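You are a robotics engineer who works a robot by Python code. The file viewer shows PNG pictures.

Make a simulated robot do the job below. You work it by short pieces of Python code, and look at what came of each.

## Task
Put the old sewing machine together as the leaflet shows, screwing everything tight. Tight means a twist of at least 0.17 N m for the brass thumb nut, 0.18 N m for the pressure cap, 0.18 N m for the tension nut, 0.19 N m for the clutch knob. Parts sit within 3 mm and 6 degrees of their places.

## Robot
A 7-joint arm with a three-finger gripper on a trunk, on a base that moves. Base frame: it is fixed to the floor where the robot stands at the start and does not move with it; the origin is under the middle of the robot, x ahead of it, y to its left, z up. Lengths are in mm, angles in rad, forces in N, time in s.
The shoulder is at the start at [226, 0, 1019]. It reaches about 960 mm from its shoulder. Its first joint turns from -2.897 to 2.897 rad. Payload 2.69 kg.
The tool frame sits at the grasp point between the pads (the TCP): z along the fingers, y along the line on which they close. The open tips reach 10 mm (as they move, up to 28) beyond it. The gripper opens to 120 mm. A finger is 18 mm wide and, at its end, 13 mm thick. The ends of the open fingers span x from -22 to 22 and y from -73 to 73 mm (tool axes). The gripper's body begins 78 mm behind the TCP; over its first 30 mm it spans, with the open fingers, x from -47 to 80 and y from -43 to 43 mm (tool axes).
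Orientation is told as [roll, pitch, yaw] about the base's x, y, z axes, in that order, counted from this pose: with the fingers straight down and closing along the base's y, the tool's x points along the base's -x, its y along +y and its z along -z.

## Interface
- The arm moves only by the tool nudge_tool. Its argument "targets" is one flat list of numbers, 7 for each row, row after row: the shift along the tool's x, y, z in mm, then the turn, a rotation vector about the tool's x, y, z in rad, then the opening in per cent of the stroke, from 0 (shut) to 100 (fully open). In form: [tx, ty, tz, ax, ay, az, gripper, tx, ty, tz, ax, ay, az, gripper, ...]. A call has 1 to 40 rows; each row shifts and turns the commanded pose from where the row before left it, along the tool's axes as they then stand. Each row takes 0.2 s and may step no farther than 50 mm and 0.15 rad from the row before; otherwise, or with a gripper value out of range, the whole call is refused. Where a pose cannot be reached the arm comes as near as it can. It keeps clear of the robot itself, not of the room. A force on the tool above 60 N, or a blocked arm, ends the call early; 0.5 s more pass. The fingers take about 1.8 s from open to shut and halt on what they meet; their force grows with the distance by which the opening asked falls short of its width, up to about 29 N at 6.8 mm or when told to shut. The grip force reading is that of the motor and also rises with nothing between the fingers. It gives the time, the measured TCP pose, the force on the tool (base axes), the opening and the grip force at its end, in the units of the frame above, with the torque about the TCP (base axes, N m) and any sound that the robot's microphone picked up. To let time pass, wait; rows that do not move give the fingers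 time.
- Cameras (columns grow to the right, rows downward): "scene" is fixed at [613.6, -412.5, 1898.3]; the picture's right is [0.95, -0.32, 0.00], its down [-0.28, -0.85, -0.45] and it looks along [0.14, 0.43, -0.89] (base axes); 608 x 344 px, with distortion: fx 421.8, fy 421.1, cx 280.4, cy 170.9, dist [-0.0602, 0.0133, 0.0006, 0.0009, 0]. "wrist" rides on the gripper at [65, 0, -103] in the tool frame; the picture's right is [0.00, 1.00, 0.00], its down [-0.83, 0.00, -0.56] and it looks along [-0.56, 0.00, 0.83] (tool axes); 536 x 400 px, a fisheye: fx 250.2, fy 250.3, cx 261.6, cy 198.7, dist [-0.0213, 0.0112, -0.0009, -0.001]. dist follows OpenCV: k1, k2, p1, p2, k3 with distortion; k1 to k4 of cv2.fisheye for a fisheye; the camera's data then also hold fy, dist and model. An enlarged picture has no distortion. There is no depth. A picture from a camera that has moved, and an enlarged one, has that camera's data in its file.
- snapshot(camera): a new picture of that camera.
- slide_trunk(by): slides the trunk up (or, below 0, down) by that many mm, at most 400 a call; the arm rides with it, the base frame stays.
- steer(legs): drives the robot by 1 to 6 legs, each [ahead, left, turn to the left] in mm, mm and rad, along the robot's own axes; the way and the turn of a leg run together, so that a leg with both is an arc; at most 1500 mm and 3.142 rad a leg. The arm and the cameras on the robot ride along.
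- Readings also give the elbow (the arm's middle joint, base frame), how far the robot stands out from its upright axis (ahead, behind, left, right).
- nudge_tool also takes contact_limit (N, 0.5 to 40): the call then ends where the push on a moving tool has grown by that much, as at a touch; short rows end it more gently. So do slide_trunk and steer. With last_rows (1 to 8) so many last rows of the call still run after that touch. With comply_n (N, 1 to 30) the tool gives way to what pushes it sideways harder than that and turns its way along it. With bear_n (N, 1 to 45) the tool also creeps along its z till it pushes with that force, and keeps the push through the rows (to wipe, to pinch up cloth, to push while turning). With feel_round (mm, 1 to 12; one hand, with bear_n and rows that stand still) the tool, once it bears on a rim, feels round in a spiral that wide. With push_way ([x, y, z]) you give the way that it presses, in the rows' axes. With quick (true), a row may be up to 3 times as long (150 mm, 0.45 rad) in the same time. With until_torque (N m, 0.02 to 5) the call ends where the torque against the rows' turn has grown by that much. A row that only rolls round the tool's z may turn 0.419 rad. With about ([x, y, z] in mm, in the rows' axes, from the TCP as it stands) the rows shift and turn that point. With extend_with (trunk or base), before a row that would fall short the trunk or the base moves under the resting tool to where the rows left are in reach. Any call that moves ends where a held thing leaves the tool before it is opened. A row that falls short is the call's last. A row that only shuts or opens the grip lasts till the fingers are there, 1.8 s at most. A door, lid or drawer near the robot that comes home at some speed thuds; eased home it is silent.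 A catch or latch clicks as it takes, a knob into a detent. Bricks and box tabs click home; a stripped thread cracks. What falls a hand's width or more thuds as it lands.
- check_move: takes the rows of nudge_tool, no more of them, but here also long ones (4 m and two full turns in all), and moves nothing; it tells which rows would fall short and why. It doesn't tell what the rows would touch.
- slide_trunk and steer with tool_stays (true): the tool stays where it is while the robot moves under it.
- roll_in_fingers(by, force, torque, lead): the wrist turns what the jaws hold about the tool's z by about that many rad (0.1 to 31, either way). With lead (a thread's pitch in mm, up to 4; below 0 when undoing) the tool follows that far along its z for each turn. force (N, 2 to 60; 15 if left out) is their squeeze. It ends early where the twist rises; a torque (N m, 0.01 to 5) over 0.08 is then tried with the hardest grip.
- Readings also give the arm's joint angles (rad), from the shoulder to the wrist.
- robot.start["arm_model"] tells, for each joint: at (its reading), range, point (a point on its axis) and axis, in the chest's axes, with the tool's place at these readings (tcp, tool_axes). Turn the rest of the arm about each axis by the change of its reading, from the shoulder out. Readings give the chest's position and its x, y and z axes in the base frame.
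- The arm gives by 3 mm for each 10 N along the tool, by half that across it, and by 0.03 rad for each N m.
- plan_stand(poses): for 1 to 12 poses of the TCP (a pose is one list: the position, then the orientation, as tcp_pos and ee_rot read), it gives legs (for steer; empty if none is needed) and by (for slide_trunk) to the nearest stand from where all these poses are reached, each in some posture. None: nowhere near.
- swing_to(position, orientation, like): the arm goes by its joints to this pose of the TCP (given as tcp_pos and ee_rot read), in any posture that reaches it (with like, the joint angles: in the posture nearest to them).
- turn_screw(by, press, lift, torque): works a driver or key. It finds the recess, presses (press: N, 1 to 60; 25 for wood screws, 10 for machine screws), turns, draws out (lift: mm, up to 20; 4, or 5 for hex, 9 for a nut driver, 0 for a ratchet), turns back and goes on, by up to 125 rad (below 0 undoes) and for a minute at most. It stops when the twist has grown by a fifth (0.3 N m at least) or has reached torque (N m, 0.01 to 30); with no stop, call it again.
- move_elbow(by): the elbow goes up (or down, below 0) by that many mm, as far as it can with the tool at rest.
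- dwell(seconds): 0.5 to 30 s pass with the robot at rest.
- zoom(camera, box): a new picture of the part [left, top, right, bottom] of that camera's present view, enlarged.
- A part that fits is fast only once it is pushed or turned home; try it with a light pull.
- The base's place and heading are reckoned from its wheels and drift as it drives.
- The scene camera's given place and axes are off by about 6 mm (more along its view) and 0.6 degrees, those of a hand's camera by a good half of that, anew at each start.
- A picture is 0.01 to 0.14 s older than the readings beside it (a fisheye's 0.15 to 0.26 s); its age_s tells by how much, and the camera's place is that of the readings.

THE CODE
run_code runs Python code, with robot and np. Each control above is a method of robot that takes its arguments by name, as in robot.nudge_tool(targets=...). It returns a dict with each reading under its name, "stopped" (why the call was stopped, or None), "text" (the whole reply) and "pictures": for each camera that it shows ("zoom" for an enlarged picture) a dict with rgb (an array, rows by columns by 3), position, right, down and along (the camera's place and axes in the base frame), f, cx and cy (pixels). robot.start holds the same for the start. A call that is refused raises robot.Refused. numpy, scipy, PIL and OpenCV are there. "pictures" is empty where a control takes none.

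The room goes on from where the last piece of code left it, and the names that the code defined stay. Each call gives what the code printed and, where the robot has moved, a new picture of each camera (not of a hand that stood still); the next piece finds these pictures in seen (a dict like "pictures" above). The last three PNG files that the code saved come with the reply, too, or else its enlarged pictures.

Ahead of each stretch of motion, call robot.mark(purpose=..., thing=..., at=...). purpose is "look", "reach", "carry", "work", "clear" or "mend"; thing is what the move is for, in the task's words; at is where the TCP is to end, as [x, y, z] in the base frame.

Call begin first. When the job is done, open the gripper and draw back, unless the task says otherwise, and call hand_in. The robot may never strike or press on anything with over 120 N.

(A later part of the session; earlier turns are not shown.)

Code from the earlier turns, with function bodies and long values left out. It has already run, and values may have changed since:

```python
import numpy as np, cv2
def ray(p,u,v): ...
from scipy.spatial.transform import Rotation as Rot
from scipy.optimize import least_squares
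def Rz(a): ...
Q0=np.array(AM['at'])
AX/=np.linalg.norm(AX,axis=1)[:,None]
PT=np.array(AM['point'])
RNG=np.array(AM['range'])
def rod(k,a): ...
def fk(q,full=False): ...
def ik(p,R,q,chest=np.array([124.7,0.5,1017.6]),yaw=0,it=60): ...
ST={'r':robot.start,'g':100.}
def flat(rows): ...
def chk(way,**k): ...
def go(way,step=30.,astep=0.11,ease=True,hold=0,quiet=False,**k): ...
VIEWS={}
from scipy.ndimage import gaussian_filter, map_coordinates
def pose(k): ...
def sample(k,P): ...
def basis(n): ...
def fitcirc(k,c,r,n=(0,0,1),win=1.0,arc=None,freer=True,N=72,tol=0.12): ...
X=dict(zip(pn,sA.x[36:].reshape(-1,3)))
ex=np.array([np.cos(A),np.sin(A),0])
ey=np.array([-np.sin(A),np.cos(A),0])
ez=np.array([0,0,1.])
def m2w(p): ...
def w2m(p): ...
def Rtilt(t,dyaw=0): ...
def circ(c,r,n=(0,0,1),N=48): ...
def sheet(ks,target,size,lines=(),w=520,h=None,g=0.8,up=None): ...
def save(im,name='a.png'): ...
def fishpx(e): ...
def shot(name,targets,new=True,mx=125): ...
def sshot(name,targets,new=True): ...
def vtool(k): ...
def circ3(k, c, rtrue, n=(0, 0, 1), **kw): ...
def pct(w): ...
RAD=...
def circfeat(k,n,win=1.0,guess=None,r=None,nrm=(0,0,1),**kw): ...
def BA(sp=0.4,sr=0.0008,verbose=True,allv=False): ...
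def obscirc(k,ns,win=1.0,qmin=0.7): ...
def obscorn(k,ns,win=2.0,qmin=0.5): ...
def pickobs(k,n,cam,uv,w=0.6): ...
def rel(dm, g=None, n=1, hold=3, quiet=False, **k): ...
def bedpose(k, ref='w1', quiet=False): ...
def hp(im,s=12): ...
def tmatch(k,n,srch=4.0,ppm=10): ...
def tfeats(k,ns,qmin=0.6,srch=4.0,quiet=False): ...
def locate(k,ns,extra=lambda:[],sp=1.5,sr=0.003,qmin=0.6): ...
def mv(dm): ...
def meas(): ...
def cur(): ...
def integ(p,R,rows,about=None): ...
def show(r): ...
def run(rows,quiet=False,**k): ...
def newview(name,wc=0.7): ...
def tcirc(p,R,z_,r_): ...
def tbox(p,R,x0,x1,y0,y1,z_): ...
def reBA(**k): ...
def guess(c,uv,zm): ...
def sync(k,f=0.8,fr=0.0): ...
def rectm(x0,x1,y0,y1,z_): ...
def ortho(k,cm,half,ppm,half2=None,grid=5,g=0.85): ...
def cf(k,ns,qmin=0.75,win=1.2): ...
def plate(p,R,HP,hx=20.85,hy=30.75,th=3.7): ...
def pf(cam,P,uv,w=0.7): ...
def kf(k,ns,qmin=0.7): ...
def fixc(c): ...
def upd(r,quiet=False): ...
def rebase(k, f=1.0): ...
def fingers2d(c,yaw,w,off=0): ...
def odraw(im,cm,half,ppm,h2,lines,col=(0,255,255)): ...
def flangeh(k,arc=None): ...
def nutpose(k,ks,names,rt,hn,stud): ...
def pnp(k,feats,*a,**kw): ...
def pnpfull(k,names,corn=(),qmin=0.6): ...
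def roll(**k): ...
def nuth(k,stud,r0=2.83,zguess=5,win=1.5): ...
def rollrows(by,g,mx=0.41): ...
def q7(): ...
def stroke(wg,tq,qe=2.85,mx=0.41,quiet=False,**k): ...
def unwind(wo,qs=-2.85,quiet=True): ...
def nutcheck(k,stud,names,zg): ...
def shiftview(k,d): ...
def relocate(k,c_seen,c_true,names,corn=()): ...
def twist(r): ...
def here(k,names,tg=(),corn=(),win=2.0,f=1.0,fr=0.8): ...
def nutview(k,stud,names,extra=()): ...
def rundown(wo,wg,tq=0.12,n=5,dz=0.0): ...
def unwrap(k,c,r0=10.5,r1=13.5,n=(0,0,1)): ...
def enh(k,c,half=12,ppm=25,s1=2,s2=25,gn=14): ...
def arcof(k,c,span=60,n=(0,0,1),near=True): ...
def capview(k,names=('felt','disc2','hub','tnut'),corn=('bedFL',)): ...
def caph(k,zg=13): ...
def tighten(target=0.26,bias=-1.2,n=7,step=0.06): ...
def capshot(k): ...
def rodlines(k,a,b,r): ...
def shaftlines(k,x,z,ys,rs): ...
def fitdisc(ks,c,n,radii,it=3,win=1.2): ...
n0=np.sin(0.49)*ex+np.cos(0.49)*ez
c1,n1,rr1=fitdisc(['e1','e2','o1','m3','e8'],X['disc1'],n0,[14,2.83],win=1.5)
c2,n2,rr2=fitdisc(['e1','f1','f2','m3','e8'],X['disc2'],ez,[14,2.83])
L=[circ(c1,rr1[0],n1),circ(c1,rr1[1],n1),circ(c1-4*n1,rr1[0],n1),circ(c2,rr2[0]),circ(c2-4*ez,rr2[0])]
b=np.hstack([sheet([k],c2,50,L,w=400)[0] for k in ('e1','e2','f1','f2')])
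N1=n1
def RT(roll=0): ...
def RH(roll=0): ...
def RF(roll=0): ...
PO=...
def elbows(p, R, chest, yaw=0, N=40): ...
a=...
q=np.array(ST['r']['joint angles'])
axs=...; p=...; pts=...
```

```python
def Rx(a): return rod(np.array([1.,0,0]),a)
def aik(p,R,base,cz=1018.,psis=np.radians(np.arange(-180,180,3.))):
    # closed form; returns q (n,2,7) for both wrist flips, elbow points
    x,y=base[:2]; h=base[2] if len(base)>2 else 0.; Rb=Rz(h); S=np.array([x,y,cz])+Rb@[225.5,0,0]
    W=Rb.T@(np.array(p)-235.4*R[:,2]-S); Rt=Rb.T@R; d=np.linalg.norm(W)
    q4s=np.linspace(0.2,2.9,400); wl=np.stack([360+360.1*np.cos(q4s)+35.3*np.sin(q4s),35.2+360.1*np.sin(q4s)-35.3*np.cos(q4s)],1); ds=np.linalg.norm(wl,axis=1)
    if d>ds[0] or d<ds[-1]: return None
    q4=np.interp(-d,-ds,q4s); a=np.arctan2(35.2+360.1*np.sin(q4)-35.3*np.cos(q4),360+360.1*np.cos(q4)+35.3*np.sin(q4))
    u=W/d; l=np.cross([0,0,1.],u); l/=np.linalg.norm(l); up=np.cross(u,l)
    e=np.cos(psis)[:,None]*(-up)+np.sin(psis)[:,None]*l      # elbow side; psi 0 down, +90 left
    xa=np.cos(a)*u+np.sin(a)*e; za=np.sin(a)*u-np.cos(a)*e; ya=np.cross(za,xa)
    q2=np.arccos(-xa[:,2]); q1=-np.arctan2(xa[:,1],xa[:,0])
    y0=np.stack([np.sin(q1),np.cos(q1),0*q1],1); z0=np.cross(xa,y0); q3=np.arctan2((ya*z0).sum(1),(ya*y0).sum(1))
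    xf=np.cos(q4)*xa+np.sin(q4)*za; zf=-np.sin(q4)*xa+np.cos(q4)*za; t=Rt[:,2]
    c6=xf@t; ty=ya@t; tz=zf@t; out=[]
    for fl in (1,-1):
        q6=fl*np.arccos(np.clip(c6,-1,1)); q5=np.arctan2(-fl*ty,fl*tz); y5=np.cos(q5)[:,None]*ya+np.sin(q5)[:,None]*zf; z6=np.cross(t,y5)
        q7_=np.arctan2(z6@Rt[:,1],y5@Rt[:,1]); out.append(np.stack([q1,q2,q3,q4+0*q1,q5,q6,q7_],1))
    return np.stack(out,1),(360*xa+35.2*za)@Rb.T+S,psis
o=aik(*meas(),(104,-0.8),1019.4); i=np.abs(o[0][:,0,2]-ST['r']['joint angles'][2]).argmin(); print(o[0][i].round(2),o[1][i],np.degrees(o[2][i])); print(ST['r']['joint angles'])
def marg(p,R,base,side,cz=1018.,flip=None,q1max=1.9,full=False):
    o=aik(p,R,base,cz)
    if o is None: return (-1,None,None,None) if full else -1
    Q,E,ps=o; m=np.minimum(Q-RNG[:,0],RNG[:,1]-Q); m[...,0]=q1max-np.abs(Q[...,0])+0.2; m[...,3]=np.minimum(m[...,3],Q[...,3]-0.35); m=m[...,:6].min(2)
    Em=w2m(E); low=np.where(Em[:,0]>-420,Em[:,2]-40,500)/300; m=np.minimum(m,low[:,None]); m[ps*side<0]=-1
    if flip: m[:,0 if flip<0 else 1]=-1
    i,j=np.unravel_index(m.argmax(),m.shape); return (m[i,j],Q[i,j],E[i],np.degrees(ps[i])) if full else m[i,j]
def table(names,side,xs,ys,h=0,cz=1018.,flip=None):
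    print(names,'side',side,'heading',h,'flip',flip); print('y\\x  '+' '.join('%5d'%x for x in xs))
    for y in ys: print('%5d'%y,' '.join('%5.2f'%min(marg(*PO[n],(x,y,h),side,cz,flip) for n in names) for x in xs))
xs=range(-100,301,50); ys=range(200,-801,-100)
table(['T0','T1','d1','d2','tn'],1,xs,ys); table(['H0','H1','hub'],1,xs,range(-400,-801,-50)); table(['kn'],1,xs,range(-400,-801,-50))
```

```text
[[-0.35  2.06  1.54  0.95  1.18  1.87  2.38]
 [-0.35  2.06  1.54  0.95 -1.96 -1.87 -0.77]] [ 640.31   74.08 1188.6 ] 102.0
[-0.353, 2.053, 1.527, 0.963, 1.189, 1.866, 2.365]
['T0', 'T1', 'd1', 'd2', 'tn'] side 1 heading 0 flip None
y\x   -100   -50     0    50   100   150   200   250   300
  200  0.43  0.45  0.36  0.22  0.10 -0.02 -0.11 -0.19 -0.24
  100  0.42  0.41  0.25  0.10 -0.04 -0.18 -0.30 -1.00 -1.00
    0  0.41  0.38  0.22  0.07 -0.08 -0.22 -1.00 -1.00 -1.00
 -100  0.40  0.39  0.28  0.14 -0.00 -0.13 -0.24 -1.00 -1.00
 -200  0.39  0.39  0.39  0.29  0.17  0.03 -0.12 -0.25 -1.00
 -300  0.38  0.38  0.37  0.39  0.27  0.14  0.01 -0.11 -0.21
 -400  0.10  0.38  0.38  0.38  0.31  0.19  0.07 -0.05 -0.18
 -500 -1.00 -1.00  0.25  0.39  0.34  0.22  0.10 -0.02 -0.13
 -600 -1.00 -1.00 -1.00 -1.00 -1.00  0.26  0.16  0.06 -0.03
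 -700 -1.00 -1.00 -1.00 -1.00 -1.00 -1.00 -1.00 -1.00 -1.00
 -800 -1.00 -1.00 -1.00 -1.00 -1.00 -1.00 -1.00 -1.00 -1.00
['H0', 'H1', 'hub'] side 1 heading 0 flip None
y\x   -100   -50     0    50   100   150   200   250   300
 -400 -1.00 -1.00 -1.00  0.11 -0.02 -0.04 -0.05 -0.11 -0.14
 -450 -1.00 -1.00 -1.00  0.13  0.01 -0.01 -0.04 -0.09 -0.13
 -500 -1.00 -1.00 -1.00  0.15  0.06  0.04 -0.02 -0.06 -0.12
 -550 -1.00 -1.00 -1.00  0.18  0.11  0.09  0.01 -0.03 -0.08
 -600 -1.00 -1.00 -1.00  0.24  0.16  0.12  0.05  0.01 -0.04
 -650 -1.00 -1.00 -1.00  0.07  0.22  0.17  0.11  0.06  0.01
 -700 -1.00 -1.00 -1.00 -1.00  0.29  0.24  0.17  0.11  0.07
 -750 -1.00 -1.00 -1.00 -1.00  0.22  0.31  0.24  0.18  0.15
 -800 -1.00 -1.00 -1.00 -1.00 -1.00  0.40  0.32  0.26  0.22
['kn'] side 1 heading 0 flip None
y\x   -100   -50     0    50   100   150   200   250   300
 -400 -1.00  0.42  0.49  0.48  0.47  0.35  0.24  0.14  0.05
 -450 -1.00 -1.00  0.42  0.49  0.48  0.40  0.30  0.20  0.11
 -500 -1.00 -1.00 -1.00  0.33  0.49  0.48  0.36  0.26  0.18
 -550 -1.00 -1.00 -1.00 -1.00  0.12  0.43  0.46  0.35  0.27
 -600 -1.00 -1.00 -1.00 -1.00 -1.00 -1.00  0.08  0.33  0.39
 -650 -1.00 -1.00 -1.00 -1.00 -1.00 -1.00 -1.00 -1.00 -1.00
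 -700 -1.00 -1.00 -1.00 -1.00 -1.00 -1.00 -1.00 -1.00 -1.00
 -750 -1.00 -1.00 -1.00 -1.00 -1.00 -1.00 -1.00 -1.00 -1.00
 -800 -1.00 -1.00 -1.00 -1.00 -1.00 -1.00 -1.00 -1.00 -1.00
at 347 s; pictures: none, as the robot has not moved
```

```python
def fray(k,u,v):
    K=np.array([[250.2,0,261.6],[0,250.3,198.7],[0,0,1]]); x=(u-261.6)/250.2; y=(v-198.7)/250.3; td=np.hypot(x,y); t=td
    for _ in range(10): t=td/(1-0.0213*t**2+0.0112*t**4-0.0009*t**6-0.001*t**8)
    o,Rc=pose(k); return o,Rc@np.array([np.sin(t)*x/td,np.sin(t)*y/td,np.cos(t)])
for k,uvs in (('m3',[(42,228),(67,237),(62,258),(5,258),(30,275),(45,300)]),('e2',[(443,285),(462,278),(445,310)]),('m1',[(440,35),(430,90),(470,205),(425,252),(483,238)])):
    for u,v in uvs:
        o,d=fray(k,u,v); print(k,(u,v),(o-d*o[2]/d[2]).round())
PO['ts']=(m2w([-284,-81,-20]),Rtilt(0,0))
for b in ((60,-490),(75,-510),(90,-525),(110,-540),(75,-450)):
    print(b)
    for n in ('H0','H1','T0','T1','kn','d1','hub','ts'):
        for fl in ((1,-1) if n[0] in 'TH' else (1,)):
            m,q,E,ps=marg(*PO[n],b,1,flip=fl,full=True); print('   ',n,fl,'%.2f'%m,None if q is None else q.round(2),None if E is None else E.round(),ps)
```

```text
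m3 (42, 228) [ -764. -1420.     0.]
m3 (67, 237) [ -437. -1419.     0.]
m3 (62, 258) [ -638. -1774.     0.]
m3 (5, 258) [-2058. -2393.     0.]
m3 (30, 275) [-1554. -2503.     0.]
m3 (45, 300) [-1599. -3134.     0.]
e2 (443, 285) [ -560. -1474.     0.]
e2 (462, 278) [ -499. -1684.     0.]
e2 (445, 310) [-1021. -1887.     0.]
m1 (440, 35) [ -25. -139.    0.]
m1 (430, 90) [-28. 118.   0.]
m1 (470, 205) [-646.  671.   -0.]
m1 (425, 252) [-464. 1063.    0.]
m1 (483, 238) [-1052.   945.     0.]
(60, -490)
    H0 1 0.11 [-0.27  1.14  0.64  0.89 -2.07  1.89  1.89] [ 618. -421.  892.] 33.0
    H0 -1 0.11 [-0.27  1.14  0.64  0.89  1.07 -1.89 -1.25] [ 618. -421.  892.] 33.0
    H1 1 0.14 [-0.38  1.86  2.43  0.91  2.2   1.86  1.14] [ 622. -380. 1093.] 141.0
    H1 -1 0.14 [-0.38  1.86  2.43  0.91 -0.94 -1.86 -2.  ] [ 622. -380. 1093.] 141.0
    T0 1 0.93 [-1.17  0.77  0.15  1.46  1.9   1.04 -2.35] [ 398. -240.  782.] 6.000000000000001
    T0 -1 0.93 [-1.17  0.77  0.15  1.46 -1.24 -1.04  0.8 ] [ 398. -240.  782.] 6.000000000000001
    T1 1 0.95 [-1.07  0.85  0.14  1.3   1.91  0.96 -2.29] [ 430. -234.  807.] 6.000000000000001
    T1 -1 0.95 [-0.99  0.85 -0.    1.3  -1.16 -1.02  0.88] [ 446. -245.  806.] 0.0
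    kn 1 0.47 [-1.36  1.66  1.71  0.82  1.42  1.53  2.02] [ 395. -146. 1044.] 99.0
    d1 1 0.38 [-1.36  1.76  1.89  1.03  1.31  1.63 -2.85] [ 391. -149. 1076.] 111.0
    hub 1 0.48 [-1.46  1.69  1.59  1.81  1.46  1.52  1.14] [ 359. -138. 1060.] 96.00000000000001
    ts 1 0.43 [-1.67  1.71  1.65  1.7   1.44  1.47  3.04] [ 285. -131. 1065.] 99.0
(75, -510)
    H0 1 0.09 [-0.34  1.9   2.47  1.    2.11  1.91  1.08] [ 637. -415. 1109.] 144.0
    H0 -1 0.09 [-0.34  1.9   2.47  1.   -1.03 -1.91 -2.06] [ 637. -415. 1109.] 144.0
    H1 1 0.15 [-0.44  1.89  2.42  1.01  2.2   1.86  1.1 ] [ 627. -380. 1106.] 141.0
    H1 -1 0.15 [-0.44  1.89  2.42  1.01 -0.94 -1.86 -2.04] [ 627. -380. 1106.] 141.0
    T0 1 0.91 [-1.15  0.79  0.07  1.41  1.89  1.1  -2.29] [ 416. -255.  789.] 3.0000000000000004
    T0 -1 0.91 [-1.15  0.79  0.07  1.41 -1.25 -1.1   0.85] [ 416. -255.  789.] 3.0000000000000004
    T1 1 0.90 [-1.03  0.87  0.    1.25  1.94  1.04 -2.22] [ 455. -255.  814.] 0.0
    T1 -1 0.90 [-1.03  0.87  0.    1.25 -1.2  -1.04  0.92] [ 455. -255.  814.] 0.0
    kn 1 0.40 [-1.36  1.59  1.56  0.75  1.56  1.59  2.09] [ 410. -166. 1026.] 90.0
    d1 1 0.39 [-1.37  1.78  1.94  0.99  1.27  1.61 -2.78] [ 403. -169. 1080.] 114.00000000000001
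    hub 1 0.48 [-1.52  1.69  1.59  1.81  1.46  1.52  1.18] [ 355. -155. 1060.] 96.00000000000001
    ts 1 0.40 [-1.7   1.75  1.69  1.67  1.41  1.44  3.1 ] [ 288. -153. 1077.] 102.0
(90, -525)
    H0 1 0.10 [-0.39  1.94  2.46  1.1   2.11  1.91  1.04] [ 643. -413. 1122.] 144.0
    H0 -1 0.10 [-0.39  1.94  2.46  1.1  -1.03 -1.91 -2.11] [ 643. -413. 1122.] 144.0
    H1 1 0.15 [-0.5   1.92  2.41  1.09  2.2   1.86  1.07] [ 631. -379. 1117.] 141.0
    H1 -1 0.15 [-0.5   1.92  2.41  1.09 -0.94 -1.86 -2.07] [ 631. -379. 1117.] 141.0
    T0 1 0.89 [-1.19  0.81  0.07  1.38  1.86  1.12 -2.26] [ 425. -263.  794.] 3.0000000000000004
    T0 -1 0.89 [-1.19  0.81  0.07  1.38 -1.28 -1.12  0.88] [ 425. -263.  794.] 3.0000000000000004
    T1 1 0.87 [-1.06  0.89 -0.    1.22  1.91  1.06 -2.2 ] [ 463. -262.  818.] 0.0
    T1 -1 0.87 [-1.06  0.89 -0.    1.22 -1.23 -1.06  0.94] [ 463. -262.  818.] 0.0
    kn 1 0.35 [-1.36  1.54  1.42  0.7   1.71  1.65  2.15] [ 425. -180. 1012.] 81.0
    d1 1 0.39 [-1.39  1.77  1.94  0.97  1.28  1.61 -2.74] [ 411. -181. 1079.] 114.00000000000001
    hub 1 0.48 [-1.56  1.69  1.59  1.83  1.46  1.52  1.22] [ 353. -168. 1060.] 96.00000000000001
    ts 1 0.37 [-1.73  1.78  1.73  1.67  1.37  1.4  -3.13] [ 293. -171. 1089.] 105.00000000000001
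(110, -540)
    H0 1 0.09 [-0.46  1.98  2.45  1.21  2.1   1.92  0.99] [ 651. -410. 1137.] 144.0
    H0 -1 0.09 [-0.46  1.98  2.45  1.21 -1.04 -1.92 -2.15] [ 651. -410. 1137.] 144.0
    H1 1 0.14 [-0.57  1.96  2.4   1.2   2.2   1.87  1.03] [ 638. -376. 1130.] 141.0
    H1 -1 0.14 [-0.57  1.96  2.4   1.2  -0.94 -1.87 -2.12] [ 638. -376. 1130.] 141.0
    T0 1 0.86 [-1.22  0.82  0.07  1.35  1.82  1.14 -2.24] [ 435. -271.  798.] 3.0000000000000004
    T0 -1 0.86 [-1.22  0.82  0.07  1.35 -1.32 -1.14  0.9 ] [ 435. -271.  798.] 3.0000000000000004
    T1 1 0.85 [-1.1   0.9   0.    1.2   1.88  1.09 -2.17] [ 473. -269.  822.] 0.0
    T1 -1 0.85 [-1.1   0.9   0.    1.2  -1.26 -1.09  0.97] [ 473. -269.  822.] 0.0
    kn 1 0.32 [-1.37  1.51  1.32  0.67  1.81  1.68  2.2 ] [ 439. -194. 1004.] 75.0
    d1 1 0.39 [-1.43  1.77  1.94  0.96  1.29  1.6  -2.7 ] [ 419. -193. 1078.] 114.00000000000001
    hub 1 0.47 [-1.63  1.69  1.59  1.85  1.46  1.52  1.26] [ 351. -181. 1060.] 96.00000000000001
    ts 1 0.33 [-1.77  1.82  1.76  1.66  1.33  1.36 -3.08] [ 300. -190. 1101.] 108.0
(75, -450)
    H0 1 0.05 [-0.22  1.08  0.6   1.   -1.98  1.95  1.96] [ 628. -398.  873.] 29.999999999999996
    H0 -1 0.05 [-0.22  1.08  0.6   1.    1.16 -1.95 -1.18] [ 628. -398.  873.] 29.999999999999996
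    H1 1 0.08 [-0.34  1.92  2.47  1.04  2.1   1.92  1.06] [ 636. -353. 1114.] 144.0
    H1 -1 0.08 [-0.34  1.92  2.47  1.04 -1.04 -1.92 -2.08] [ 636. -353. 1114.] 144.0
    T0 1 0.91 [-1.18  0.67  0.17  1.65  1.95  1.06 -2.44] [ 401. -221.  757.] 6.000000000000001
    T0 -1 0.92 [-1.18  0.67  0.17  1.65 -1.19 -1.06  0.7 ] [ 401. -221.  757.] 6.000000000000001
    T1 1 0.92 [-1.18  0.76  0.3   1.5   1.93  0.92 -2.44] [ 414. -202.  781.] 12.000000000000002
    T1 -1 1.02 [-1.08  0.75  0.15  1.5  -1.15 -0.98  0.74] [ 433. -215.  777.] 6.000000000000001
    kn 1 0.49 [-1.49  1.68  1.69  1.12  1.42  1.51  1.86] [ 364.  -95. 1052.] 99.0
    d1 1 0.38 [-1.47  1.77  1.82  1.27  1.34  1.63 -2.99] [ 371. -101. 1081.] 108.0
    hub 1 0.47 [-1.47  1.69  1.58  1.93  1.46  1.52  1.02] [ 372.  -98. 1061.] 96.00000000000001
    ts 1 0.39 [-1.71  1.76  1.67  1.85  1.42  1.42  2.93] [ 285.  -94. 1082.] 102.0
at 347 s; pictures: none, as the robot has not moved
```

```python
def longrows(poses,off):
    pp,RR=cur(); rows=[]
    for p,R in poses:
        p=np.array(p)+off; rows.append([*(RR.T@(p-pp)),*Rot.from_matrix(RR.T@R).as_rotvec(),30]); pp,RR=p,R
    return np.array(rows)
def test(poses,base,now=(104,-0.8)):
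    off=np.array([now[0]-base[0],now[1]-base[1],0]); r=robot.check_move(targets=flat(longrows(poses,off))); return r['text']
up=lambda n,h=100:(PO[n][0]+h*ez,PO[n][1])
midT=(m2w([-200,25,130]),Rtilt(0.9,0)); midH=(m2w([-140,-290,140]),Rtilt(0.9,np.pi/2))
for b in ((70,-500),(60,-490),(90,-525)):
    print(b)
    print(' T:',test([up('d2'),PO['d2'],up('d2',50),midT,PO['T0'],PO['T1'],PO['T0'],midT,up('d1',50),PO['d1']],b))
    print(' H:',test([up('hub'),PO['hub'],up('hub',60),midH,PO['H0'],PO['H1'],(PO['H1'][0],RH(1.6)),(PO['H1'][0],RH(-1.2)),(PO['H1'][0],RH(-3.6))],b))
    print(' K:',test([up('kn'),PO['kn'],up('kn',80),(m2w([-200,-150,120]),Rtilt(0.3,np.pi/2)),midH,PO['H0'],PO['H1']],b))
```

```text
(70, -500)
 T: would fall short: row 1, 2, 3, 4, 5, 6, 7, 8, 9, 10 (row 1: joint 7 at its end (1 is at the shoulder); short by 81.0 mm and 0.0 rad; another posture of the arm reaches the last pose; with extend_with the robot looks for a place from which the rows are in reach)
 H: every row is in reach
 K: every row is in reach
(60, -490)
 T: would fall short: row 1, 2, 3, 4, 5, 6, 7, 8, 9, 10 (row 1: joint 7 at its end (1 is at the shoulder); short by 70.0 mm and 0.0 rad; another posture of the arm reaches the last pose; with extend_with the robot looks for a place from which the rows are in reach)
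 H: every row is in reach
 K: every row is in reach
(90, -525)
 T: would fall short: row 1, 2, 3, 4, 5, 6, 7, 8, 9, 10 (row 1: joint 7 at its end (1 is at the shoulder); short by 108.0 mm and 0.0 rad; another posture of the arm reaches the last pose; with extend_with the robot looks for a place from which the rows are in reach)
 H: every row is in reach
 K: every row is in reach
at 347 s; pictures: scene, wrist
```

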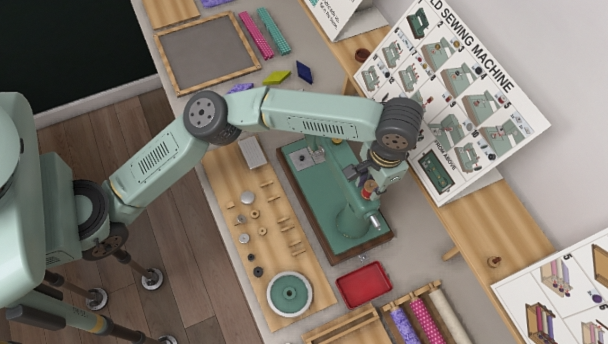

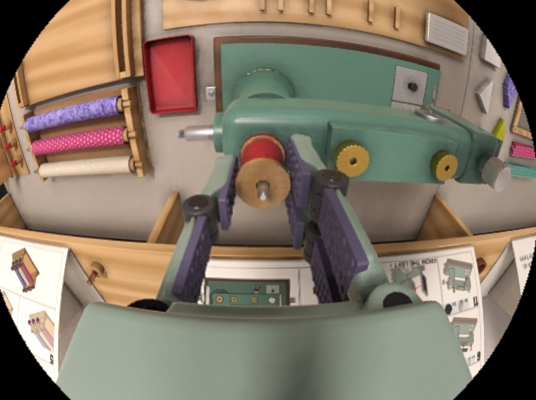

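```python
print(np.allclose(Rtilt(-np.pi/2,np.pi),RT(np.pi)))
pi=np.pi
PO['d2']=(PO['d2'][0],Rtilt(0,pi)); PO['d1']=(PO['d1'][0],Rtilt(0.23,pi)); PO['ts']=(PO['ts'][0],Rtilt(0,pi)); PO['tn']=(PO['tn'][0],Rtilt(0,pi))
PO['T0']=(PO['T0'][0],RT(pi)); PO['T1']=(PO['T1'][0],RT(pi)); midT=(m2w([-200,25,130]),Rtilt(-0.9,pi))
pre=(m2w([-150,-90,250]),Rtilt(0,pi/2))
for b in ((70,-500),(60,-490)):
    print(b)
    print(' T:',test([pre,up('d2'),PO['d2'],up('d2',50),midT,PO['T0'],PO['T1'],PO['T0'],midT,up('d1',50),PO['d1']],b))
    print(' T1:',test([pre,up('d1'),PO['d1'],up('d1',50),midT,(PO['T0'][0],Rtilt(-pi/2-0.32,pi)),(PO['T1'][0],Rtilt(-pi/2-0.32,pi))],b))
    for s in (1,-1): print(' Troll:',test([pre,up('tn'),midT,PO['T0'],PO['T1'],(PO['T1'][0],RT(pi+1.3*s)),(PO['T1'][0],RT(pi+2.6*s))],b))
    print(' TH:',test([pre,up('ts'),midT,PO['T0'],PO['T1'],PO['T0'],(m2w([-200,-80,130]),Rtilt(-0.5,2.4)),up('hub',50),PO['hub'],up('hub',60),midH,PO['H0'],PO['H1']],b))
```

```text
True
(70, -500)
 T: every row is in reach
 T1: every row is in reach
 Troll: would fall short: row 7 (row 7: joint 7 at its end (1 is at the shoulder); short by 0.0 mm and 0.419 rad; another posture of the arm reaches the last pose; with extend_with the robot looks for a place from which the rows are in reach)
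 Troll: every row is in reach
 TH: every row is in reach
(60, -490)
 T: every row is in reach
 T1: every row is in reach
 Troll: would fall short: row 7 (row 7: joint 7 at its end (1 is at the shoulder); short by 0.0 mm and 0.384 rad; another posture of the arm reaches the last pose; with extend_with the robot looks for a place from which the rows are in reach)
 Troll: every row is in reach
 TH: every row is in reach
at 347 s; pictures: scene, wrist
```

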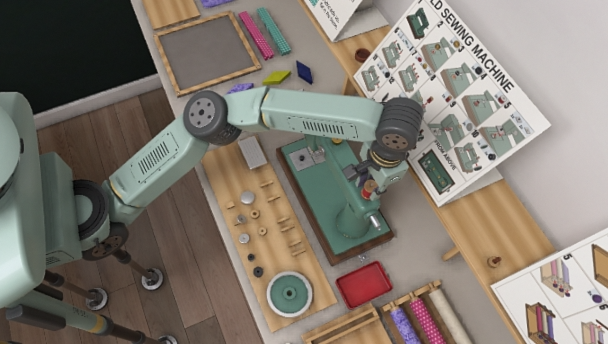

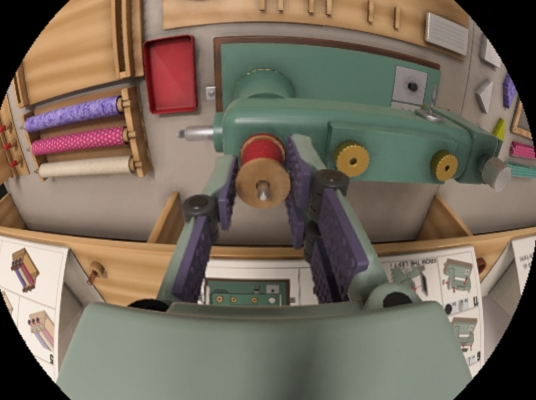

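```python
sync('o4',1,0.5); g=pct(40); p0=cur()[0]; Rp=Rtilt(0,pi); X['disc2']=c2 if np.linalg.norm(c2-X['disc2'])<2 else X['disc2']
hov=X['disc2']+85*ez
way=[(p0+mv([0,0,45]),None,g,22),(m2w([-120,-85,285]),Rtilt(0,np.radians(60)),g,42),(m2w([-240,-40,150]),Rtilt(0,np.radians(140)),g,42),(hov,Rp,g,32)]
t=chk(way,astep=0.145)
if 'every row' in t:
    robot.mark(purpose='clear',thing='spool',at=[float(v) for v in p0+45*ez])
    r=run([[0,0,0,0,0,0,pct(39)]],quiet=True)
    robot.mark(purpose='reach',thing='first tension disc',at=[float(v) for v in X['disc2']+25*ez])
    r=go(way,astep=0.145)
    r=robot.steer(legs=[[-29,-504,0]],tool_stays=True); print(r['text']); upd(r,True)
```

```text
sync [ 0.47  0.4  -0.61] [0.6 1.7 1.2]
every row is in reach
t 353.4 cmd m [-281.1  -24.9   43. ] read-cmd [ 0.5  1.1 -0.3] [5. 0. 4.] F [-1.0, 0.1, 0.2] T [0.01, 0.0, 0.01] w 40.1 gf 0.0 stop None
  q [-1.114, 1.897, 1.429, 2.412, 1.25, 1.424, -1.395] elbow [511.9, 287.3, 1139.1] chest z 1019.5
time_s: 364.0
tcp_pos: [636.3, -34.3, 861.8]
ee_rot: [-0.001, 0.004, -3.044]
force: [-0.1, 0.0, -0.3]
torque: [-0.01, -0.02, 0.01]
gripper_width: 40.1
grasp_force: 0.0
joint angles: [-1.689, 1.707, 1.52, 1.499, 1.44, 1.628, 0.089]
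elbow: [290.4, -138.5, 1067.7]
trunk travel left (down, up): [-597.0, 16.0]
robot x, y, heading: [72.4, -493.2, -0.0]
stands out: [653.0, 306.0, 502.0, 306.0]
chest position: [196.3, -492.2, 1019.7]
chest axes: [[1.0, 0.0009, 0.0003], [-0.0009, 1.0, 0.0001], [-0.0003, -0.0001, 1.0]]
at 364 s; pictures: scene, wrist
```

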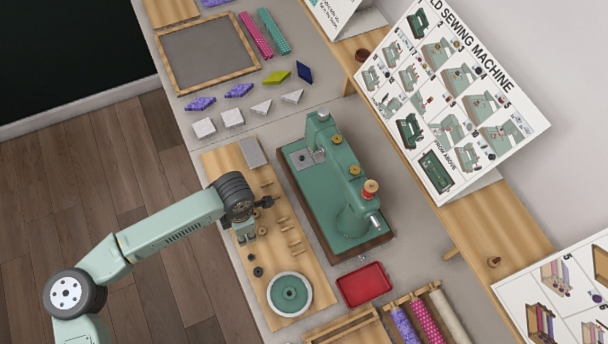

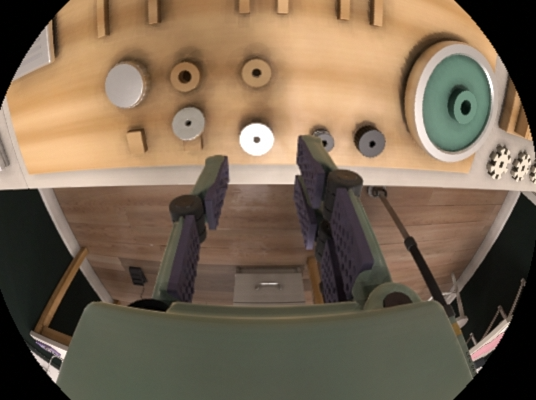

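```python
ST['cmd']=meas(); print(w2m(cur()[0]))
k='d1'; names=['disc2','tnut','hub','tspring']
shot(k,[(X['disc2'],60),(X['tnut'],50),(X['hub'],140),(X['tspring'],40),(X['disc1'],50),(X['knob'],60),(m2w([-227,-25,-43]),40),(m2w([-227,30,-43]),40)])
L=[circ(X[n],RAD[n]) for n in names]+[circ(X['disc2'],13.9)]
im,cs=sheet([k],X['disc2'],70,L,w=600); im2,cs2=sheet([k],X['hub'],70,L,w=600); save(np.hstack([im,im2]),'a.png')
```

```text
[-284.1   -12.95   43.09]
at 364 s; pictures: a.png
```

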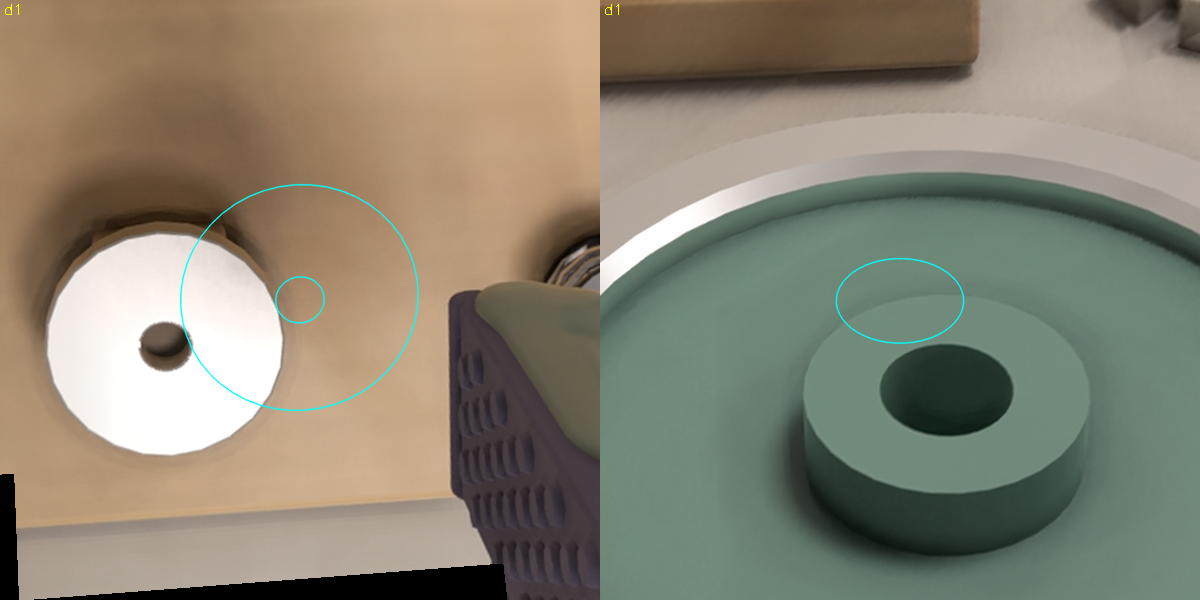

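```python
def planept(cam,u,v,P,n=(0,0,1)):
    d=ray(cam,u,v); o=cam['position']; n=np.array(n,float); return o+d*((P-o)@n)/(d@n)
fe=[pf(cs[0],X['disc2'],(165,346)),pf(cs2[0],X['hub'],(346,390))]
shiftview(k,X['disc2']-planept(cs[0],165,346,X['disc2']))
s=pnp(k,fe,30,0.01,quiet=True)
for it in range(2): s=pnp(k,cf(k,names,win=1.5,qmin=0.6)+[circfeat(k,'disc1',1.5,r=2.83,nrm=N1)[0]],30,0.01,quiet=True); print(len(s.fun)//3-2,np.abs(s.fun[6:]).max(),w2m(vtool(k)[0]))
rebase(k); sync(k,1,1)
VIEWS['d1x']=VIEWS[k]; 
L=[circ(X[n],RAD[n]) for n in names]+[circ(X['disc2'],13.9),circ(X['disc1'],2.83,N1)]
save(np.hstack([sheet([k],X[n],50,L,w=400)[0] for n in ('disc2','disc1','tnut','hub')]),'b.png')
```

```text
4 1.381018632290734 [-279.57  -29.31   43.1 ]
5 1.7727487039656313 [-279.4   -29.08   43.03]
rebase [  6.19 -15.62  -0.06] -0.004243362178451856
sync [  4.7  -16.13  -0.06] [ 3.8 -0.5 -4.2]
at 364 s; pictures: b.png
```

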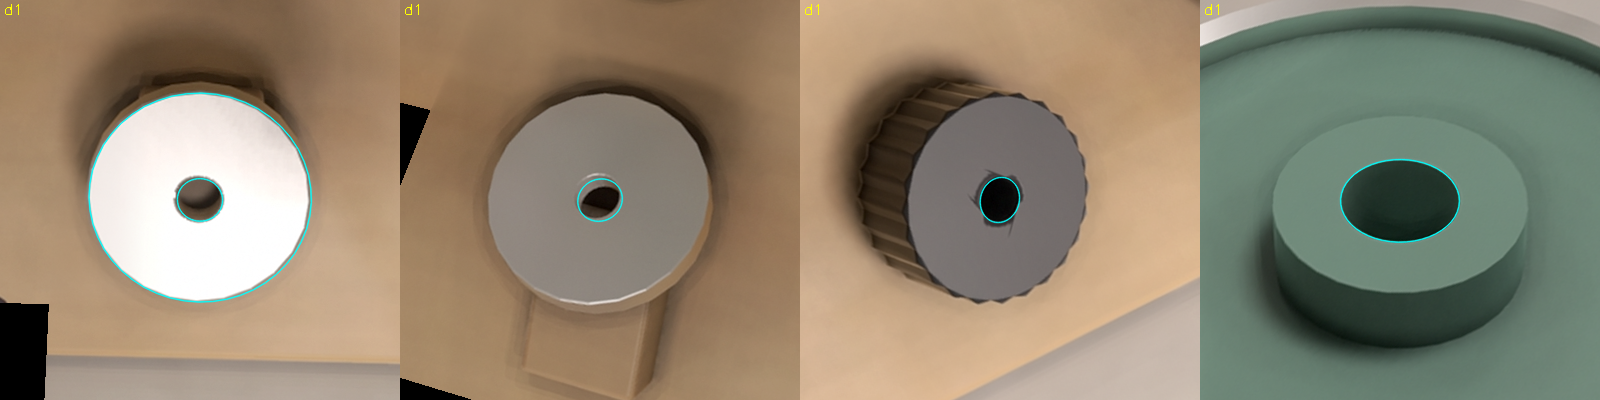

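```python
VIEWS.pop('d1x'); hd=np.array([-0.3,0.7,24.6]); tp=X['disc2']-Rp@hd; g=pct(35)
r=go([(tp+15*ez,Rp,g,22),(tp,Rp,g,8)],hold=3)
k='d2'; names=['disc2','tnut','hub']
shot(k,[(X['disc2'],50),(X['tnut'],50),(X['hub'],60),(X['tspring'],40),(X['disc1'],50),(X['knob'],60)])
c,r_,q=fitcirc(k,X['disc2'],13.9,win=2.0,tol=0.2); shiftview(k,X['disc2']-c)
for it in range(2): s=pnp(k,cf(k,names,win=1.5,qmin=0.6)+[circfeat(k,'disc1',1.5,r=2.83,nrm=N1)[0]],3,0.005,quiet=True)
p,R=vtool(k); print(len(s.fun)//3-2,np.abs(s.fun[6:]).max(),R.T@(X['disc2']-p),R[:,2]); sync(k,1,0.7)
save(sheet([k],X['disc2'],70,[circ(X['disc2'],13.9)],w=700)[0],'a.png')
```

```text
t 365.7 cmd m [-280.8  -24.2  -17.4] read-cmd [ 1.5  0.3 -0.3] [-8.  2. -4.] F [0.0, 0.3, -0.2] T [-0.01, 0.02, 0.0] w 35.6 gf 0.1 stop None
  q [-1.693, 1.63, 1.595, 1.501, 1.503, 1.555, 0.098] elbow [288.9, -133.0, 1041.4] chest z 1019.6
  | mean force: [-0.09, 0.13, -0.12]
4 1.58276349644956 [-0.42  1.53 24.5 ] [-0.  0. -1.]
sync [ 0.13  0.75 -0.1 ] [ 3.3  0.5 -3.4]
at 366 s; pictures: scene, wrist, a.png
```

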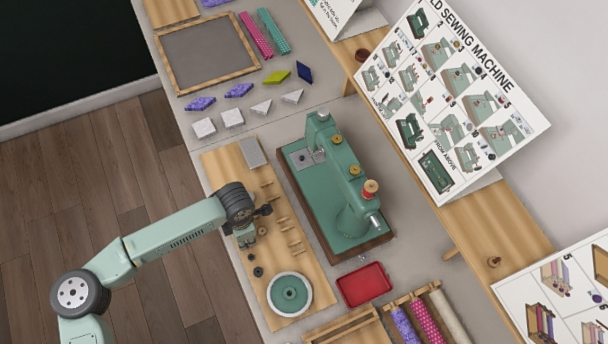

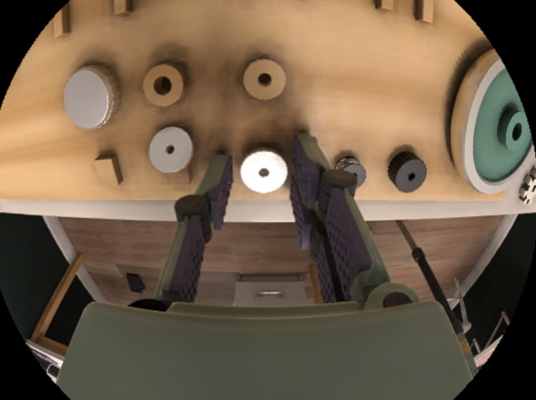

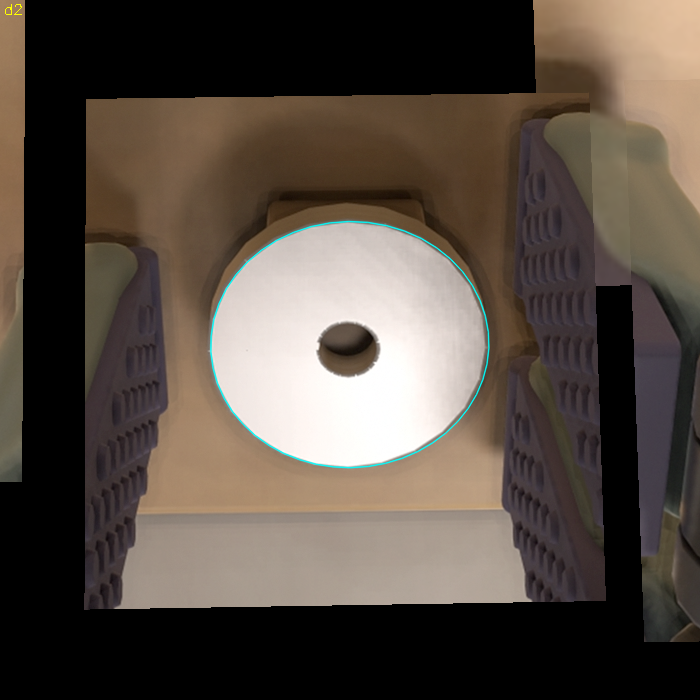

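```python
g=pct(22.5); r=run([[0,0,0,0,0,0,g]])
hd=np.array([-0.35,0.9,24.5]); Rn=RT(pi); tp=X['tstud']-(5+4)*ex-Rn@hd; p0=cur()[0]
way=[(p0+mv([0,0,30]),Rp,g,16),(m2w([-225,10,115]),Rtilt(-0.85,pi),g,40),(tp-30*ex,Rn,g,35),(tp,Rn,g,12)]
t=chk(way,astep=0.14)
if 'every row' in t and 25<r['gripper_width']<28.5:
    robot.mark(purpose='carry',thing='first tension disc',at=[float(v) for v in X['tback']-4*ex-Rn@hd])
    r=go(way,astep=0.14,hold=3)
    k='d3'; shot(k,[(X['tstud']+8*ex,70),(X['bedFL'],40),(X['recFL'],40),(X['recFR'],40),(X['recBL'],40),(X['recBR'],40),(X['nut1'],45),(X['nut2'],45),(X['cap'],50),(X['pinT'],40),(X['shaftE'],50)])
    sshot('s39',[X['tstud']]); p,R=vtool(k)
    L=[circ(p+R@hd,13.9,ex),circ(p+R@hd,2.83,ex),circ(X['tback'],15.7,ex),circ(X['tstud'],2.5,ex)]
    save(np.hstack([sheet([k],X['tstud']+8*ex,70,L,w=750,up=ez)[0],sheet(['s39'],X['tstud']+5*ex,90,L,w=750)[0]]),'b.png')
```

```text
t 366.7 cmd m [-280.7  -23.5  -17.5] read-cmd [ 1.4 -0.6 -0.4] [-10.   1.  -2.] F [-1.0, -0.6, 0.0] T [0.0, 0.01, 0.03] w 26.4 gf 11.0 stop None
  q [-1.691, 1.63, 1.595, 1.501, 1.503, 1.555, 0.098] elbow [288.9, -133.0, 1041.4] chest z 1019.6
  | mean force: [-0.02, 0.04, 0.18]
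every row is in reach
t 370.8 cmd m [-96.   46.  153.1] read-cmd [-1.2 -0.7 -1.8] [-9. -0.  2.] F [0.1, 0.8, 0.0] T [0.0, 0.03, 0.06] w 26.4 gf 10.4 stop None
  q [-1.653, 1.051, 0.998, 1.386, 1.319, 0.586, 0.822] elbow [298.6, -171.0, 859.3] chest z 1019.6
  | mean force: [0.01, 0.14, -0.07]
at 371 s; pictures: scene, wrist, b.png
```

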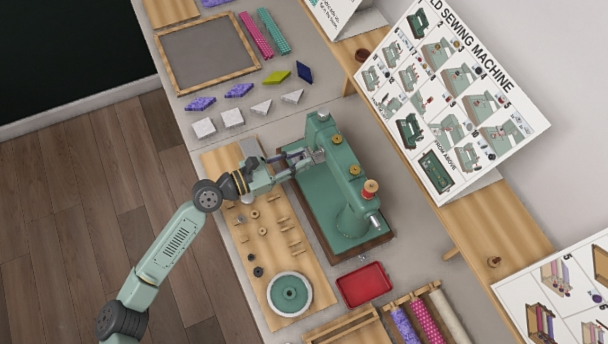

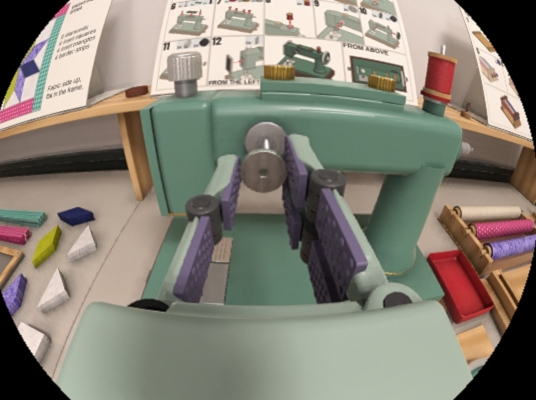

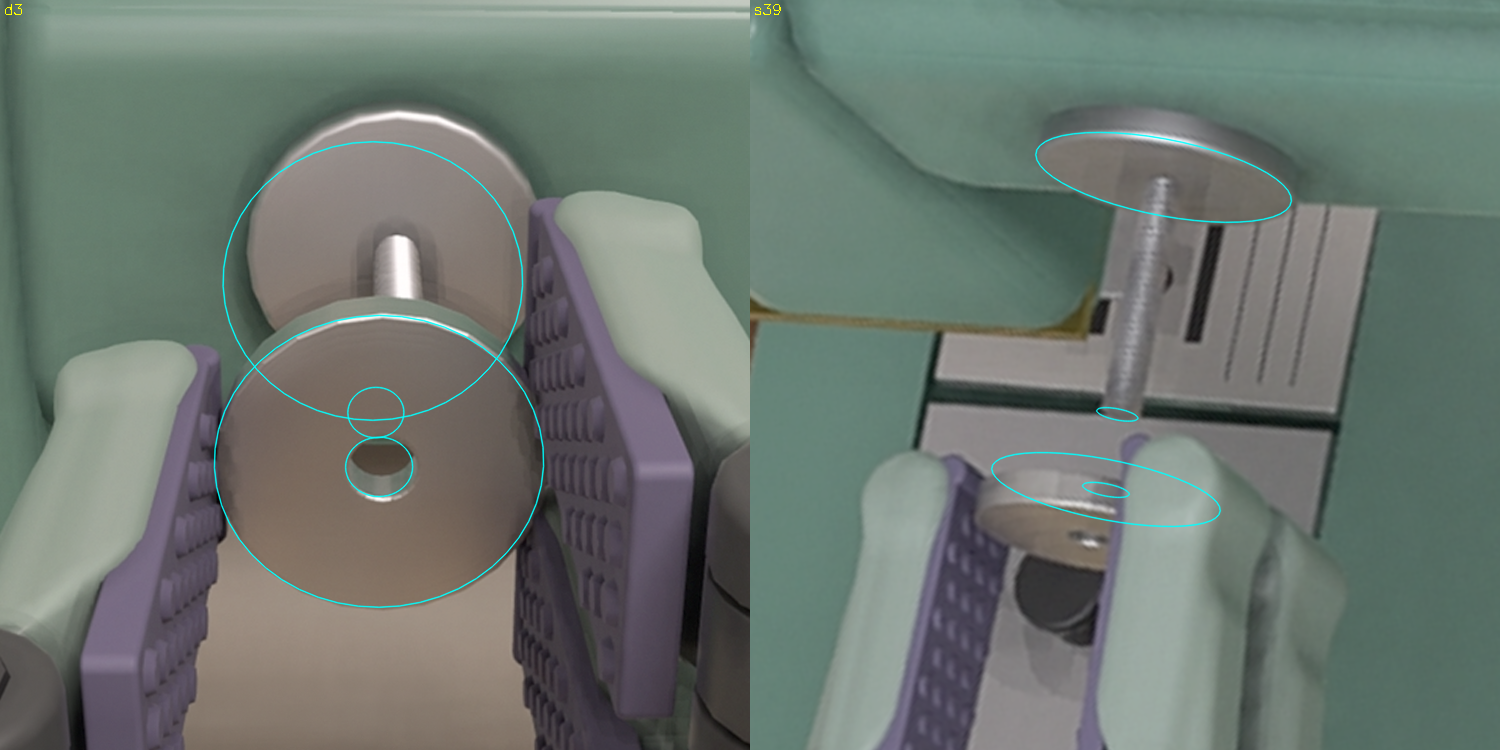

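```python
cb,nb,rb=fitdisc(['v2','t2','o4','s38','s39'],X['tback'],-ex,[15.7],win=1.0)
for kk in ('s38','s39','v2','t2','o4'):
    c,r_,q=fitcirc(kk,X['tback'],15.7,-ex,win=1.0); print(kk,w2m(c),round(r_,2),round(q,2))
im,cs=sheet(['d3'],X['tstud']+8*ex,70,[],w=750,up=ez)
cb0=planept(cs[0],398,255,X['tback'],ex); print(w2m(cb0))
c,r_,q=fitcirc('d3',cb0,15.5,-ex,win=1.0,arc=None); print(w2m(c),r_,q)
p,R=vtool('d3'); c2,q=circ3('d3',p+R@hd,13.9,-ex,win=1.0); print('in hand',R.T@(c2-p),q); c3,r3,q3=fitcirc('d3',p+R@hd,2.83,-ex,win=1.0); print(R.T@(c3-p),r3,q3)
```

```text
c [-32.31  44.98 152.29] n [-1.   -0.02  0.01] tilt 89.2 r [15.74] inl 0.69
s38 [-32.3   45.01 152.03] 15.84 0.42
s39 [-32.3   44.95 152.52] 16.02 0.33
v2 [-32.3   45.03 152.38] 15.85 0.78
t2 [-32.3   45.39 152.7 ] 16.06 0.57
o4 [-32.3   45.53 151.73] 15.85 0.35
[-32.3   42.49 156.21]
[-32.3   42.72 156.18] 15.386506055786146 0.5416666666666666
in hand [ 0.17  1.18 23.28] 0.7083333333333334
[-0.66  1.23 24.5 ] 3.00364371464703 0.6527777777777778
at 371 s; pictures: none, as the robot has not moved
```

```python
X['tback']=m2w([-32.3,45.1,152.5]); X['tstud']=m2w([-62.5,45.1,152.6]); RAD['tback']=15.85
hd=np.array([-0.55,1.2,24.4])
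def duo(k,sk,hpt,scene_pt,cb):
    # shift the wrist view so that the backing plate falls on its ray and the held point on the scene ray
    o=pose(k)[0]; p,R=vtool(k); h=p+R@hpt; so=pose(sk)[0]; sd=scene_pt-so; sd/=np.linalg.norm(sd); d=(cb-o)/np.linalg.norm(cb-o)
    f=lambda x:np.r_[np.cross(X['tback']-(o+x),d)/0.15,np.cross(h+x-so,sd)/0.3]
    s=least_squares(f,np.zeros(3)); shiftview(k,s.x); print('shift',np.array([s.x@ex,s.x@ey,s.x[2]]),'res',np.abs(s.fun).max().round(1)); return h+s.x
ims,css=sheet(['s39'],X['tstud']+5*ex,90,[],w=750)
sp=planept(css[0],1088-750,540,p+R@hd-6*ex,ex); print(w2m(sp))
h=duo('d3','s39',hd,sp,c); print('disc face - stud tip',w2m(h)-w2m(X['tstud']))
p,R=vtool('d3'); print(np.array([[v@R[:,i] for v in (ex,ey,ez)] for i in range(3)]).round(3))
L=[circ(h,13.9,ex),circ(h,2.83,ex),circ(h+4*ex,13.9,ex),circ(X['tback'],15.85,ex),circ(X['tstud'],2.5,ex),circ(X['cap'],13.73),circ(X['nut1'],12),circ(X['nut2'],12),circ(X['pinT'],1.5)]+[[X[n]-3*ex,X[n]+3*ex] for n in ('bedFL','recFR','recBR','recFL','recBL')]+[[X[n]-3*ey,X[n]+3*ey] for n in ('bedFL','recFR','recBR','recFL','recBL')]
a=np.hstack([sheet(['d3'],X['tstud']+8*ex,60,L,w=700,up=ez)[0],sheet(['s39'],X['tstud']+5*ex,70,L,w=700)[0]])
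b=np.hstack([sheet(['d3'],X[n],s,L,w=280,up=ez)[0] for n,s in (('cap',45),('nut1',40),('nut2',40),('pinT',20),('recBR',30))])
save(np.vstack([a,b]),'a.png')
```

```text
[-77.95  46.45 150.87]
shift [-5.76  2.42 -1.54] res 1.4
disc face - stud tip [-15.21   1.98  -2.07]
[[ 0.  0.  1.]
 [ 0. -1.  0.]
 [ 1.  0. -0.]]
at 371 s; pictures: a.png
```

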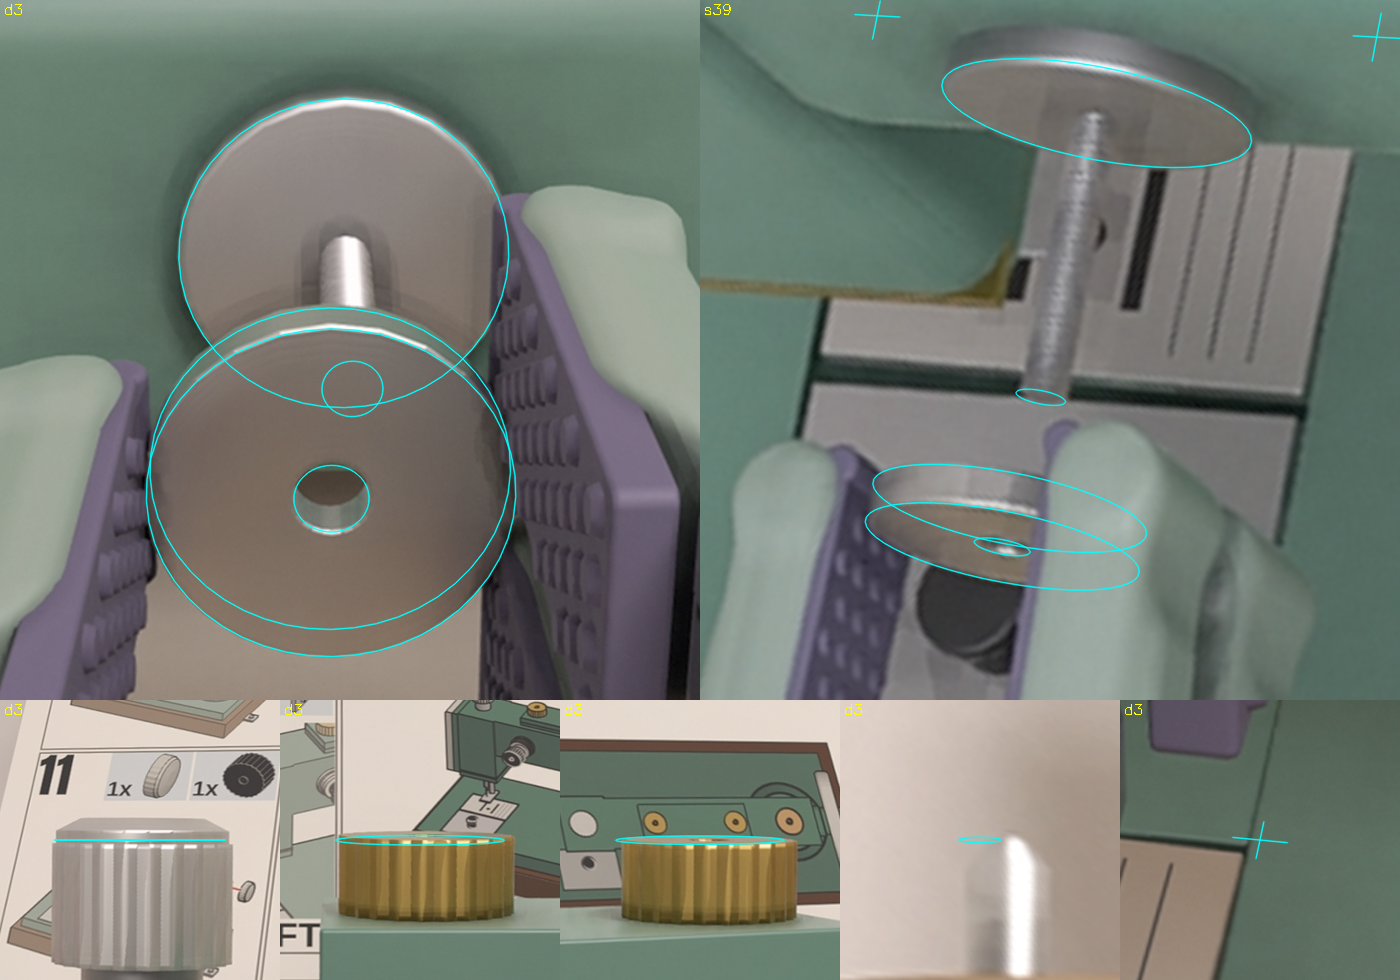

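```python
cc=[sheet(['d3'],X[n],s,[],w=280,up=ez)[1][0] for n,s in (('cap',45),('nut1',40),('nut2',40),('pinT',20),('recBR',30))]
fe=[pf(cc[0],X['cap'],(141,140),0.3),pf(cc[1],X['nut1'],(146,136.5),0.5),pf(cc[2],X['nut2'],(149,141),0.5),pf(cc[3],X['pinT'],(165,136),0.5),pf(cc[4],X['recBR'],(126,153),0.5)]
ft,q=circfeat('d3','tback',1.0,nrm=-ex); print(q)
s=pnp('d3',fe+[(ft[0],ft[1],0.7,None)],10,0.01); p,R=vtool('d3'); h=p+R@hd
print('disc face - stud tip',w2m(h)-w2m(X['tstud'])); print(np.array([[v@R[:,i] for v in (ex,ey,ez)] for i in range(3)]).round(4)*1000)
print('vs read',w2m(p)-w2m(meas()[0]))
```

```text
0.8194444444444444
pnp d3 [-2.69  3.39 -1.46  5.96 -1.15  0.26] res [-0.6 -2.1 -1.6 -1.5  0.   0.1  0.1 -0.5 -0.4  0.2  1.3  1.   1.5  0.   0.2  0.2  0.2  0. ]
disc face - stud tip [-12.96   1.96  -3.05]
[[   -5.2     8.1  1000. ]
 [    2.7 -1000.      8.1]
 [ 1000.      2.7     5.1]]
vs read [-2.7   2.81 -1.41]
at 371 s; pictures: none, as the robot has not moved
```

```python
shiftview('d3',mv([-1.4,0,0.7])); sync('d3',1,0.6); print(w2m(cur()[0]+cur()[1]@hd)-w2m(X['tstud']))
tp=X['tstud']-6.0*ex-Rn@hd
r=go([(tp,Rn,g,4)],hold=3,contact_limit=3)
def tview(k,sk,hpt,extra=()):
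    shot(k,[(X['tstud']+10*ex,60),(X['nut1'],45),(X['nut2'],45),(X['cap'],50),(X['pinT'],40),(X['recBR'],40)]+list(extra)); sshot(sk,[X['tstud']+10*ex])
    c,r_,q=fitcirc(k,X['tback'],15.85,-ex,win=2.0,arc=(20,160)); return c,r_,q
print(basis(-ex))
c,r_,q=tview('d4','s40',hd); print(w2m(c),r_,q); p,R=vtool('d4'); h=p+R@hd
L=[circ(h,13.9,ex),circ(h,2.83,ex),circ(h+4*ex,13.9,ex),circ(X['tback'],15.85,ex),circ(X['tstud'],2.5,ex)]
save(np.hstack([sheet(['d4'],X['tstud']+5*ex,50,L,w=750,up=ez)[0],sheet(['s40'],X['tstud']+8*ex,60,L,w=750)[0]]),'b.png')
```

```text
sync [-5.27  2.15 -2.49] [-7.6 -5.9  2.7]
[-14.37   1.94  -2.41]
t 372.2 cmd m [-92.9  46.3 153.1] read-cmd [ 3.7 -1.1  2.1] [-3.  2. -1.] F [-0.3, 0.0, -0.1] T [-0.01, 0.0, 0.01] w 26.4 gf 10.8 stop None
  q [-1.632, 1.063, 0.997, 1.368, 1.321, 0.579, 0.824] elbow [307.0, -166.5, 861.6] chest z 1019.6
  | mean force: [0.21, 0.02, -0.16]
(array([ 0.09, -1.  ,  0.  ]), array([ 0.,  0., -1.]), array([-1.  , -0.09, -0.  ]))
[-32.3   45.27 153.27] 17.111902819938113 0.3055555555555556
at 372 s; pictures: scene, wrist, b.png
```

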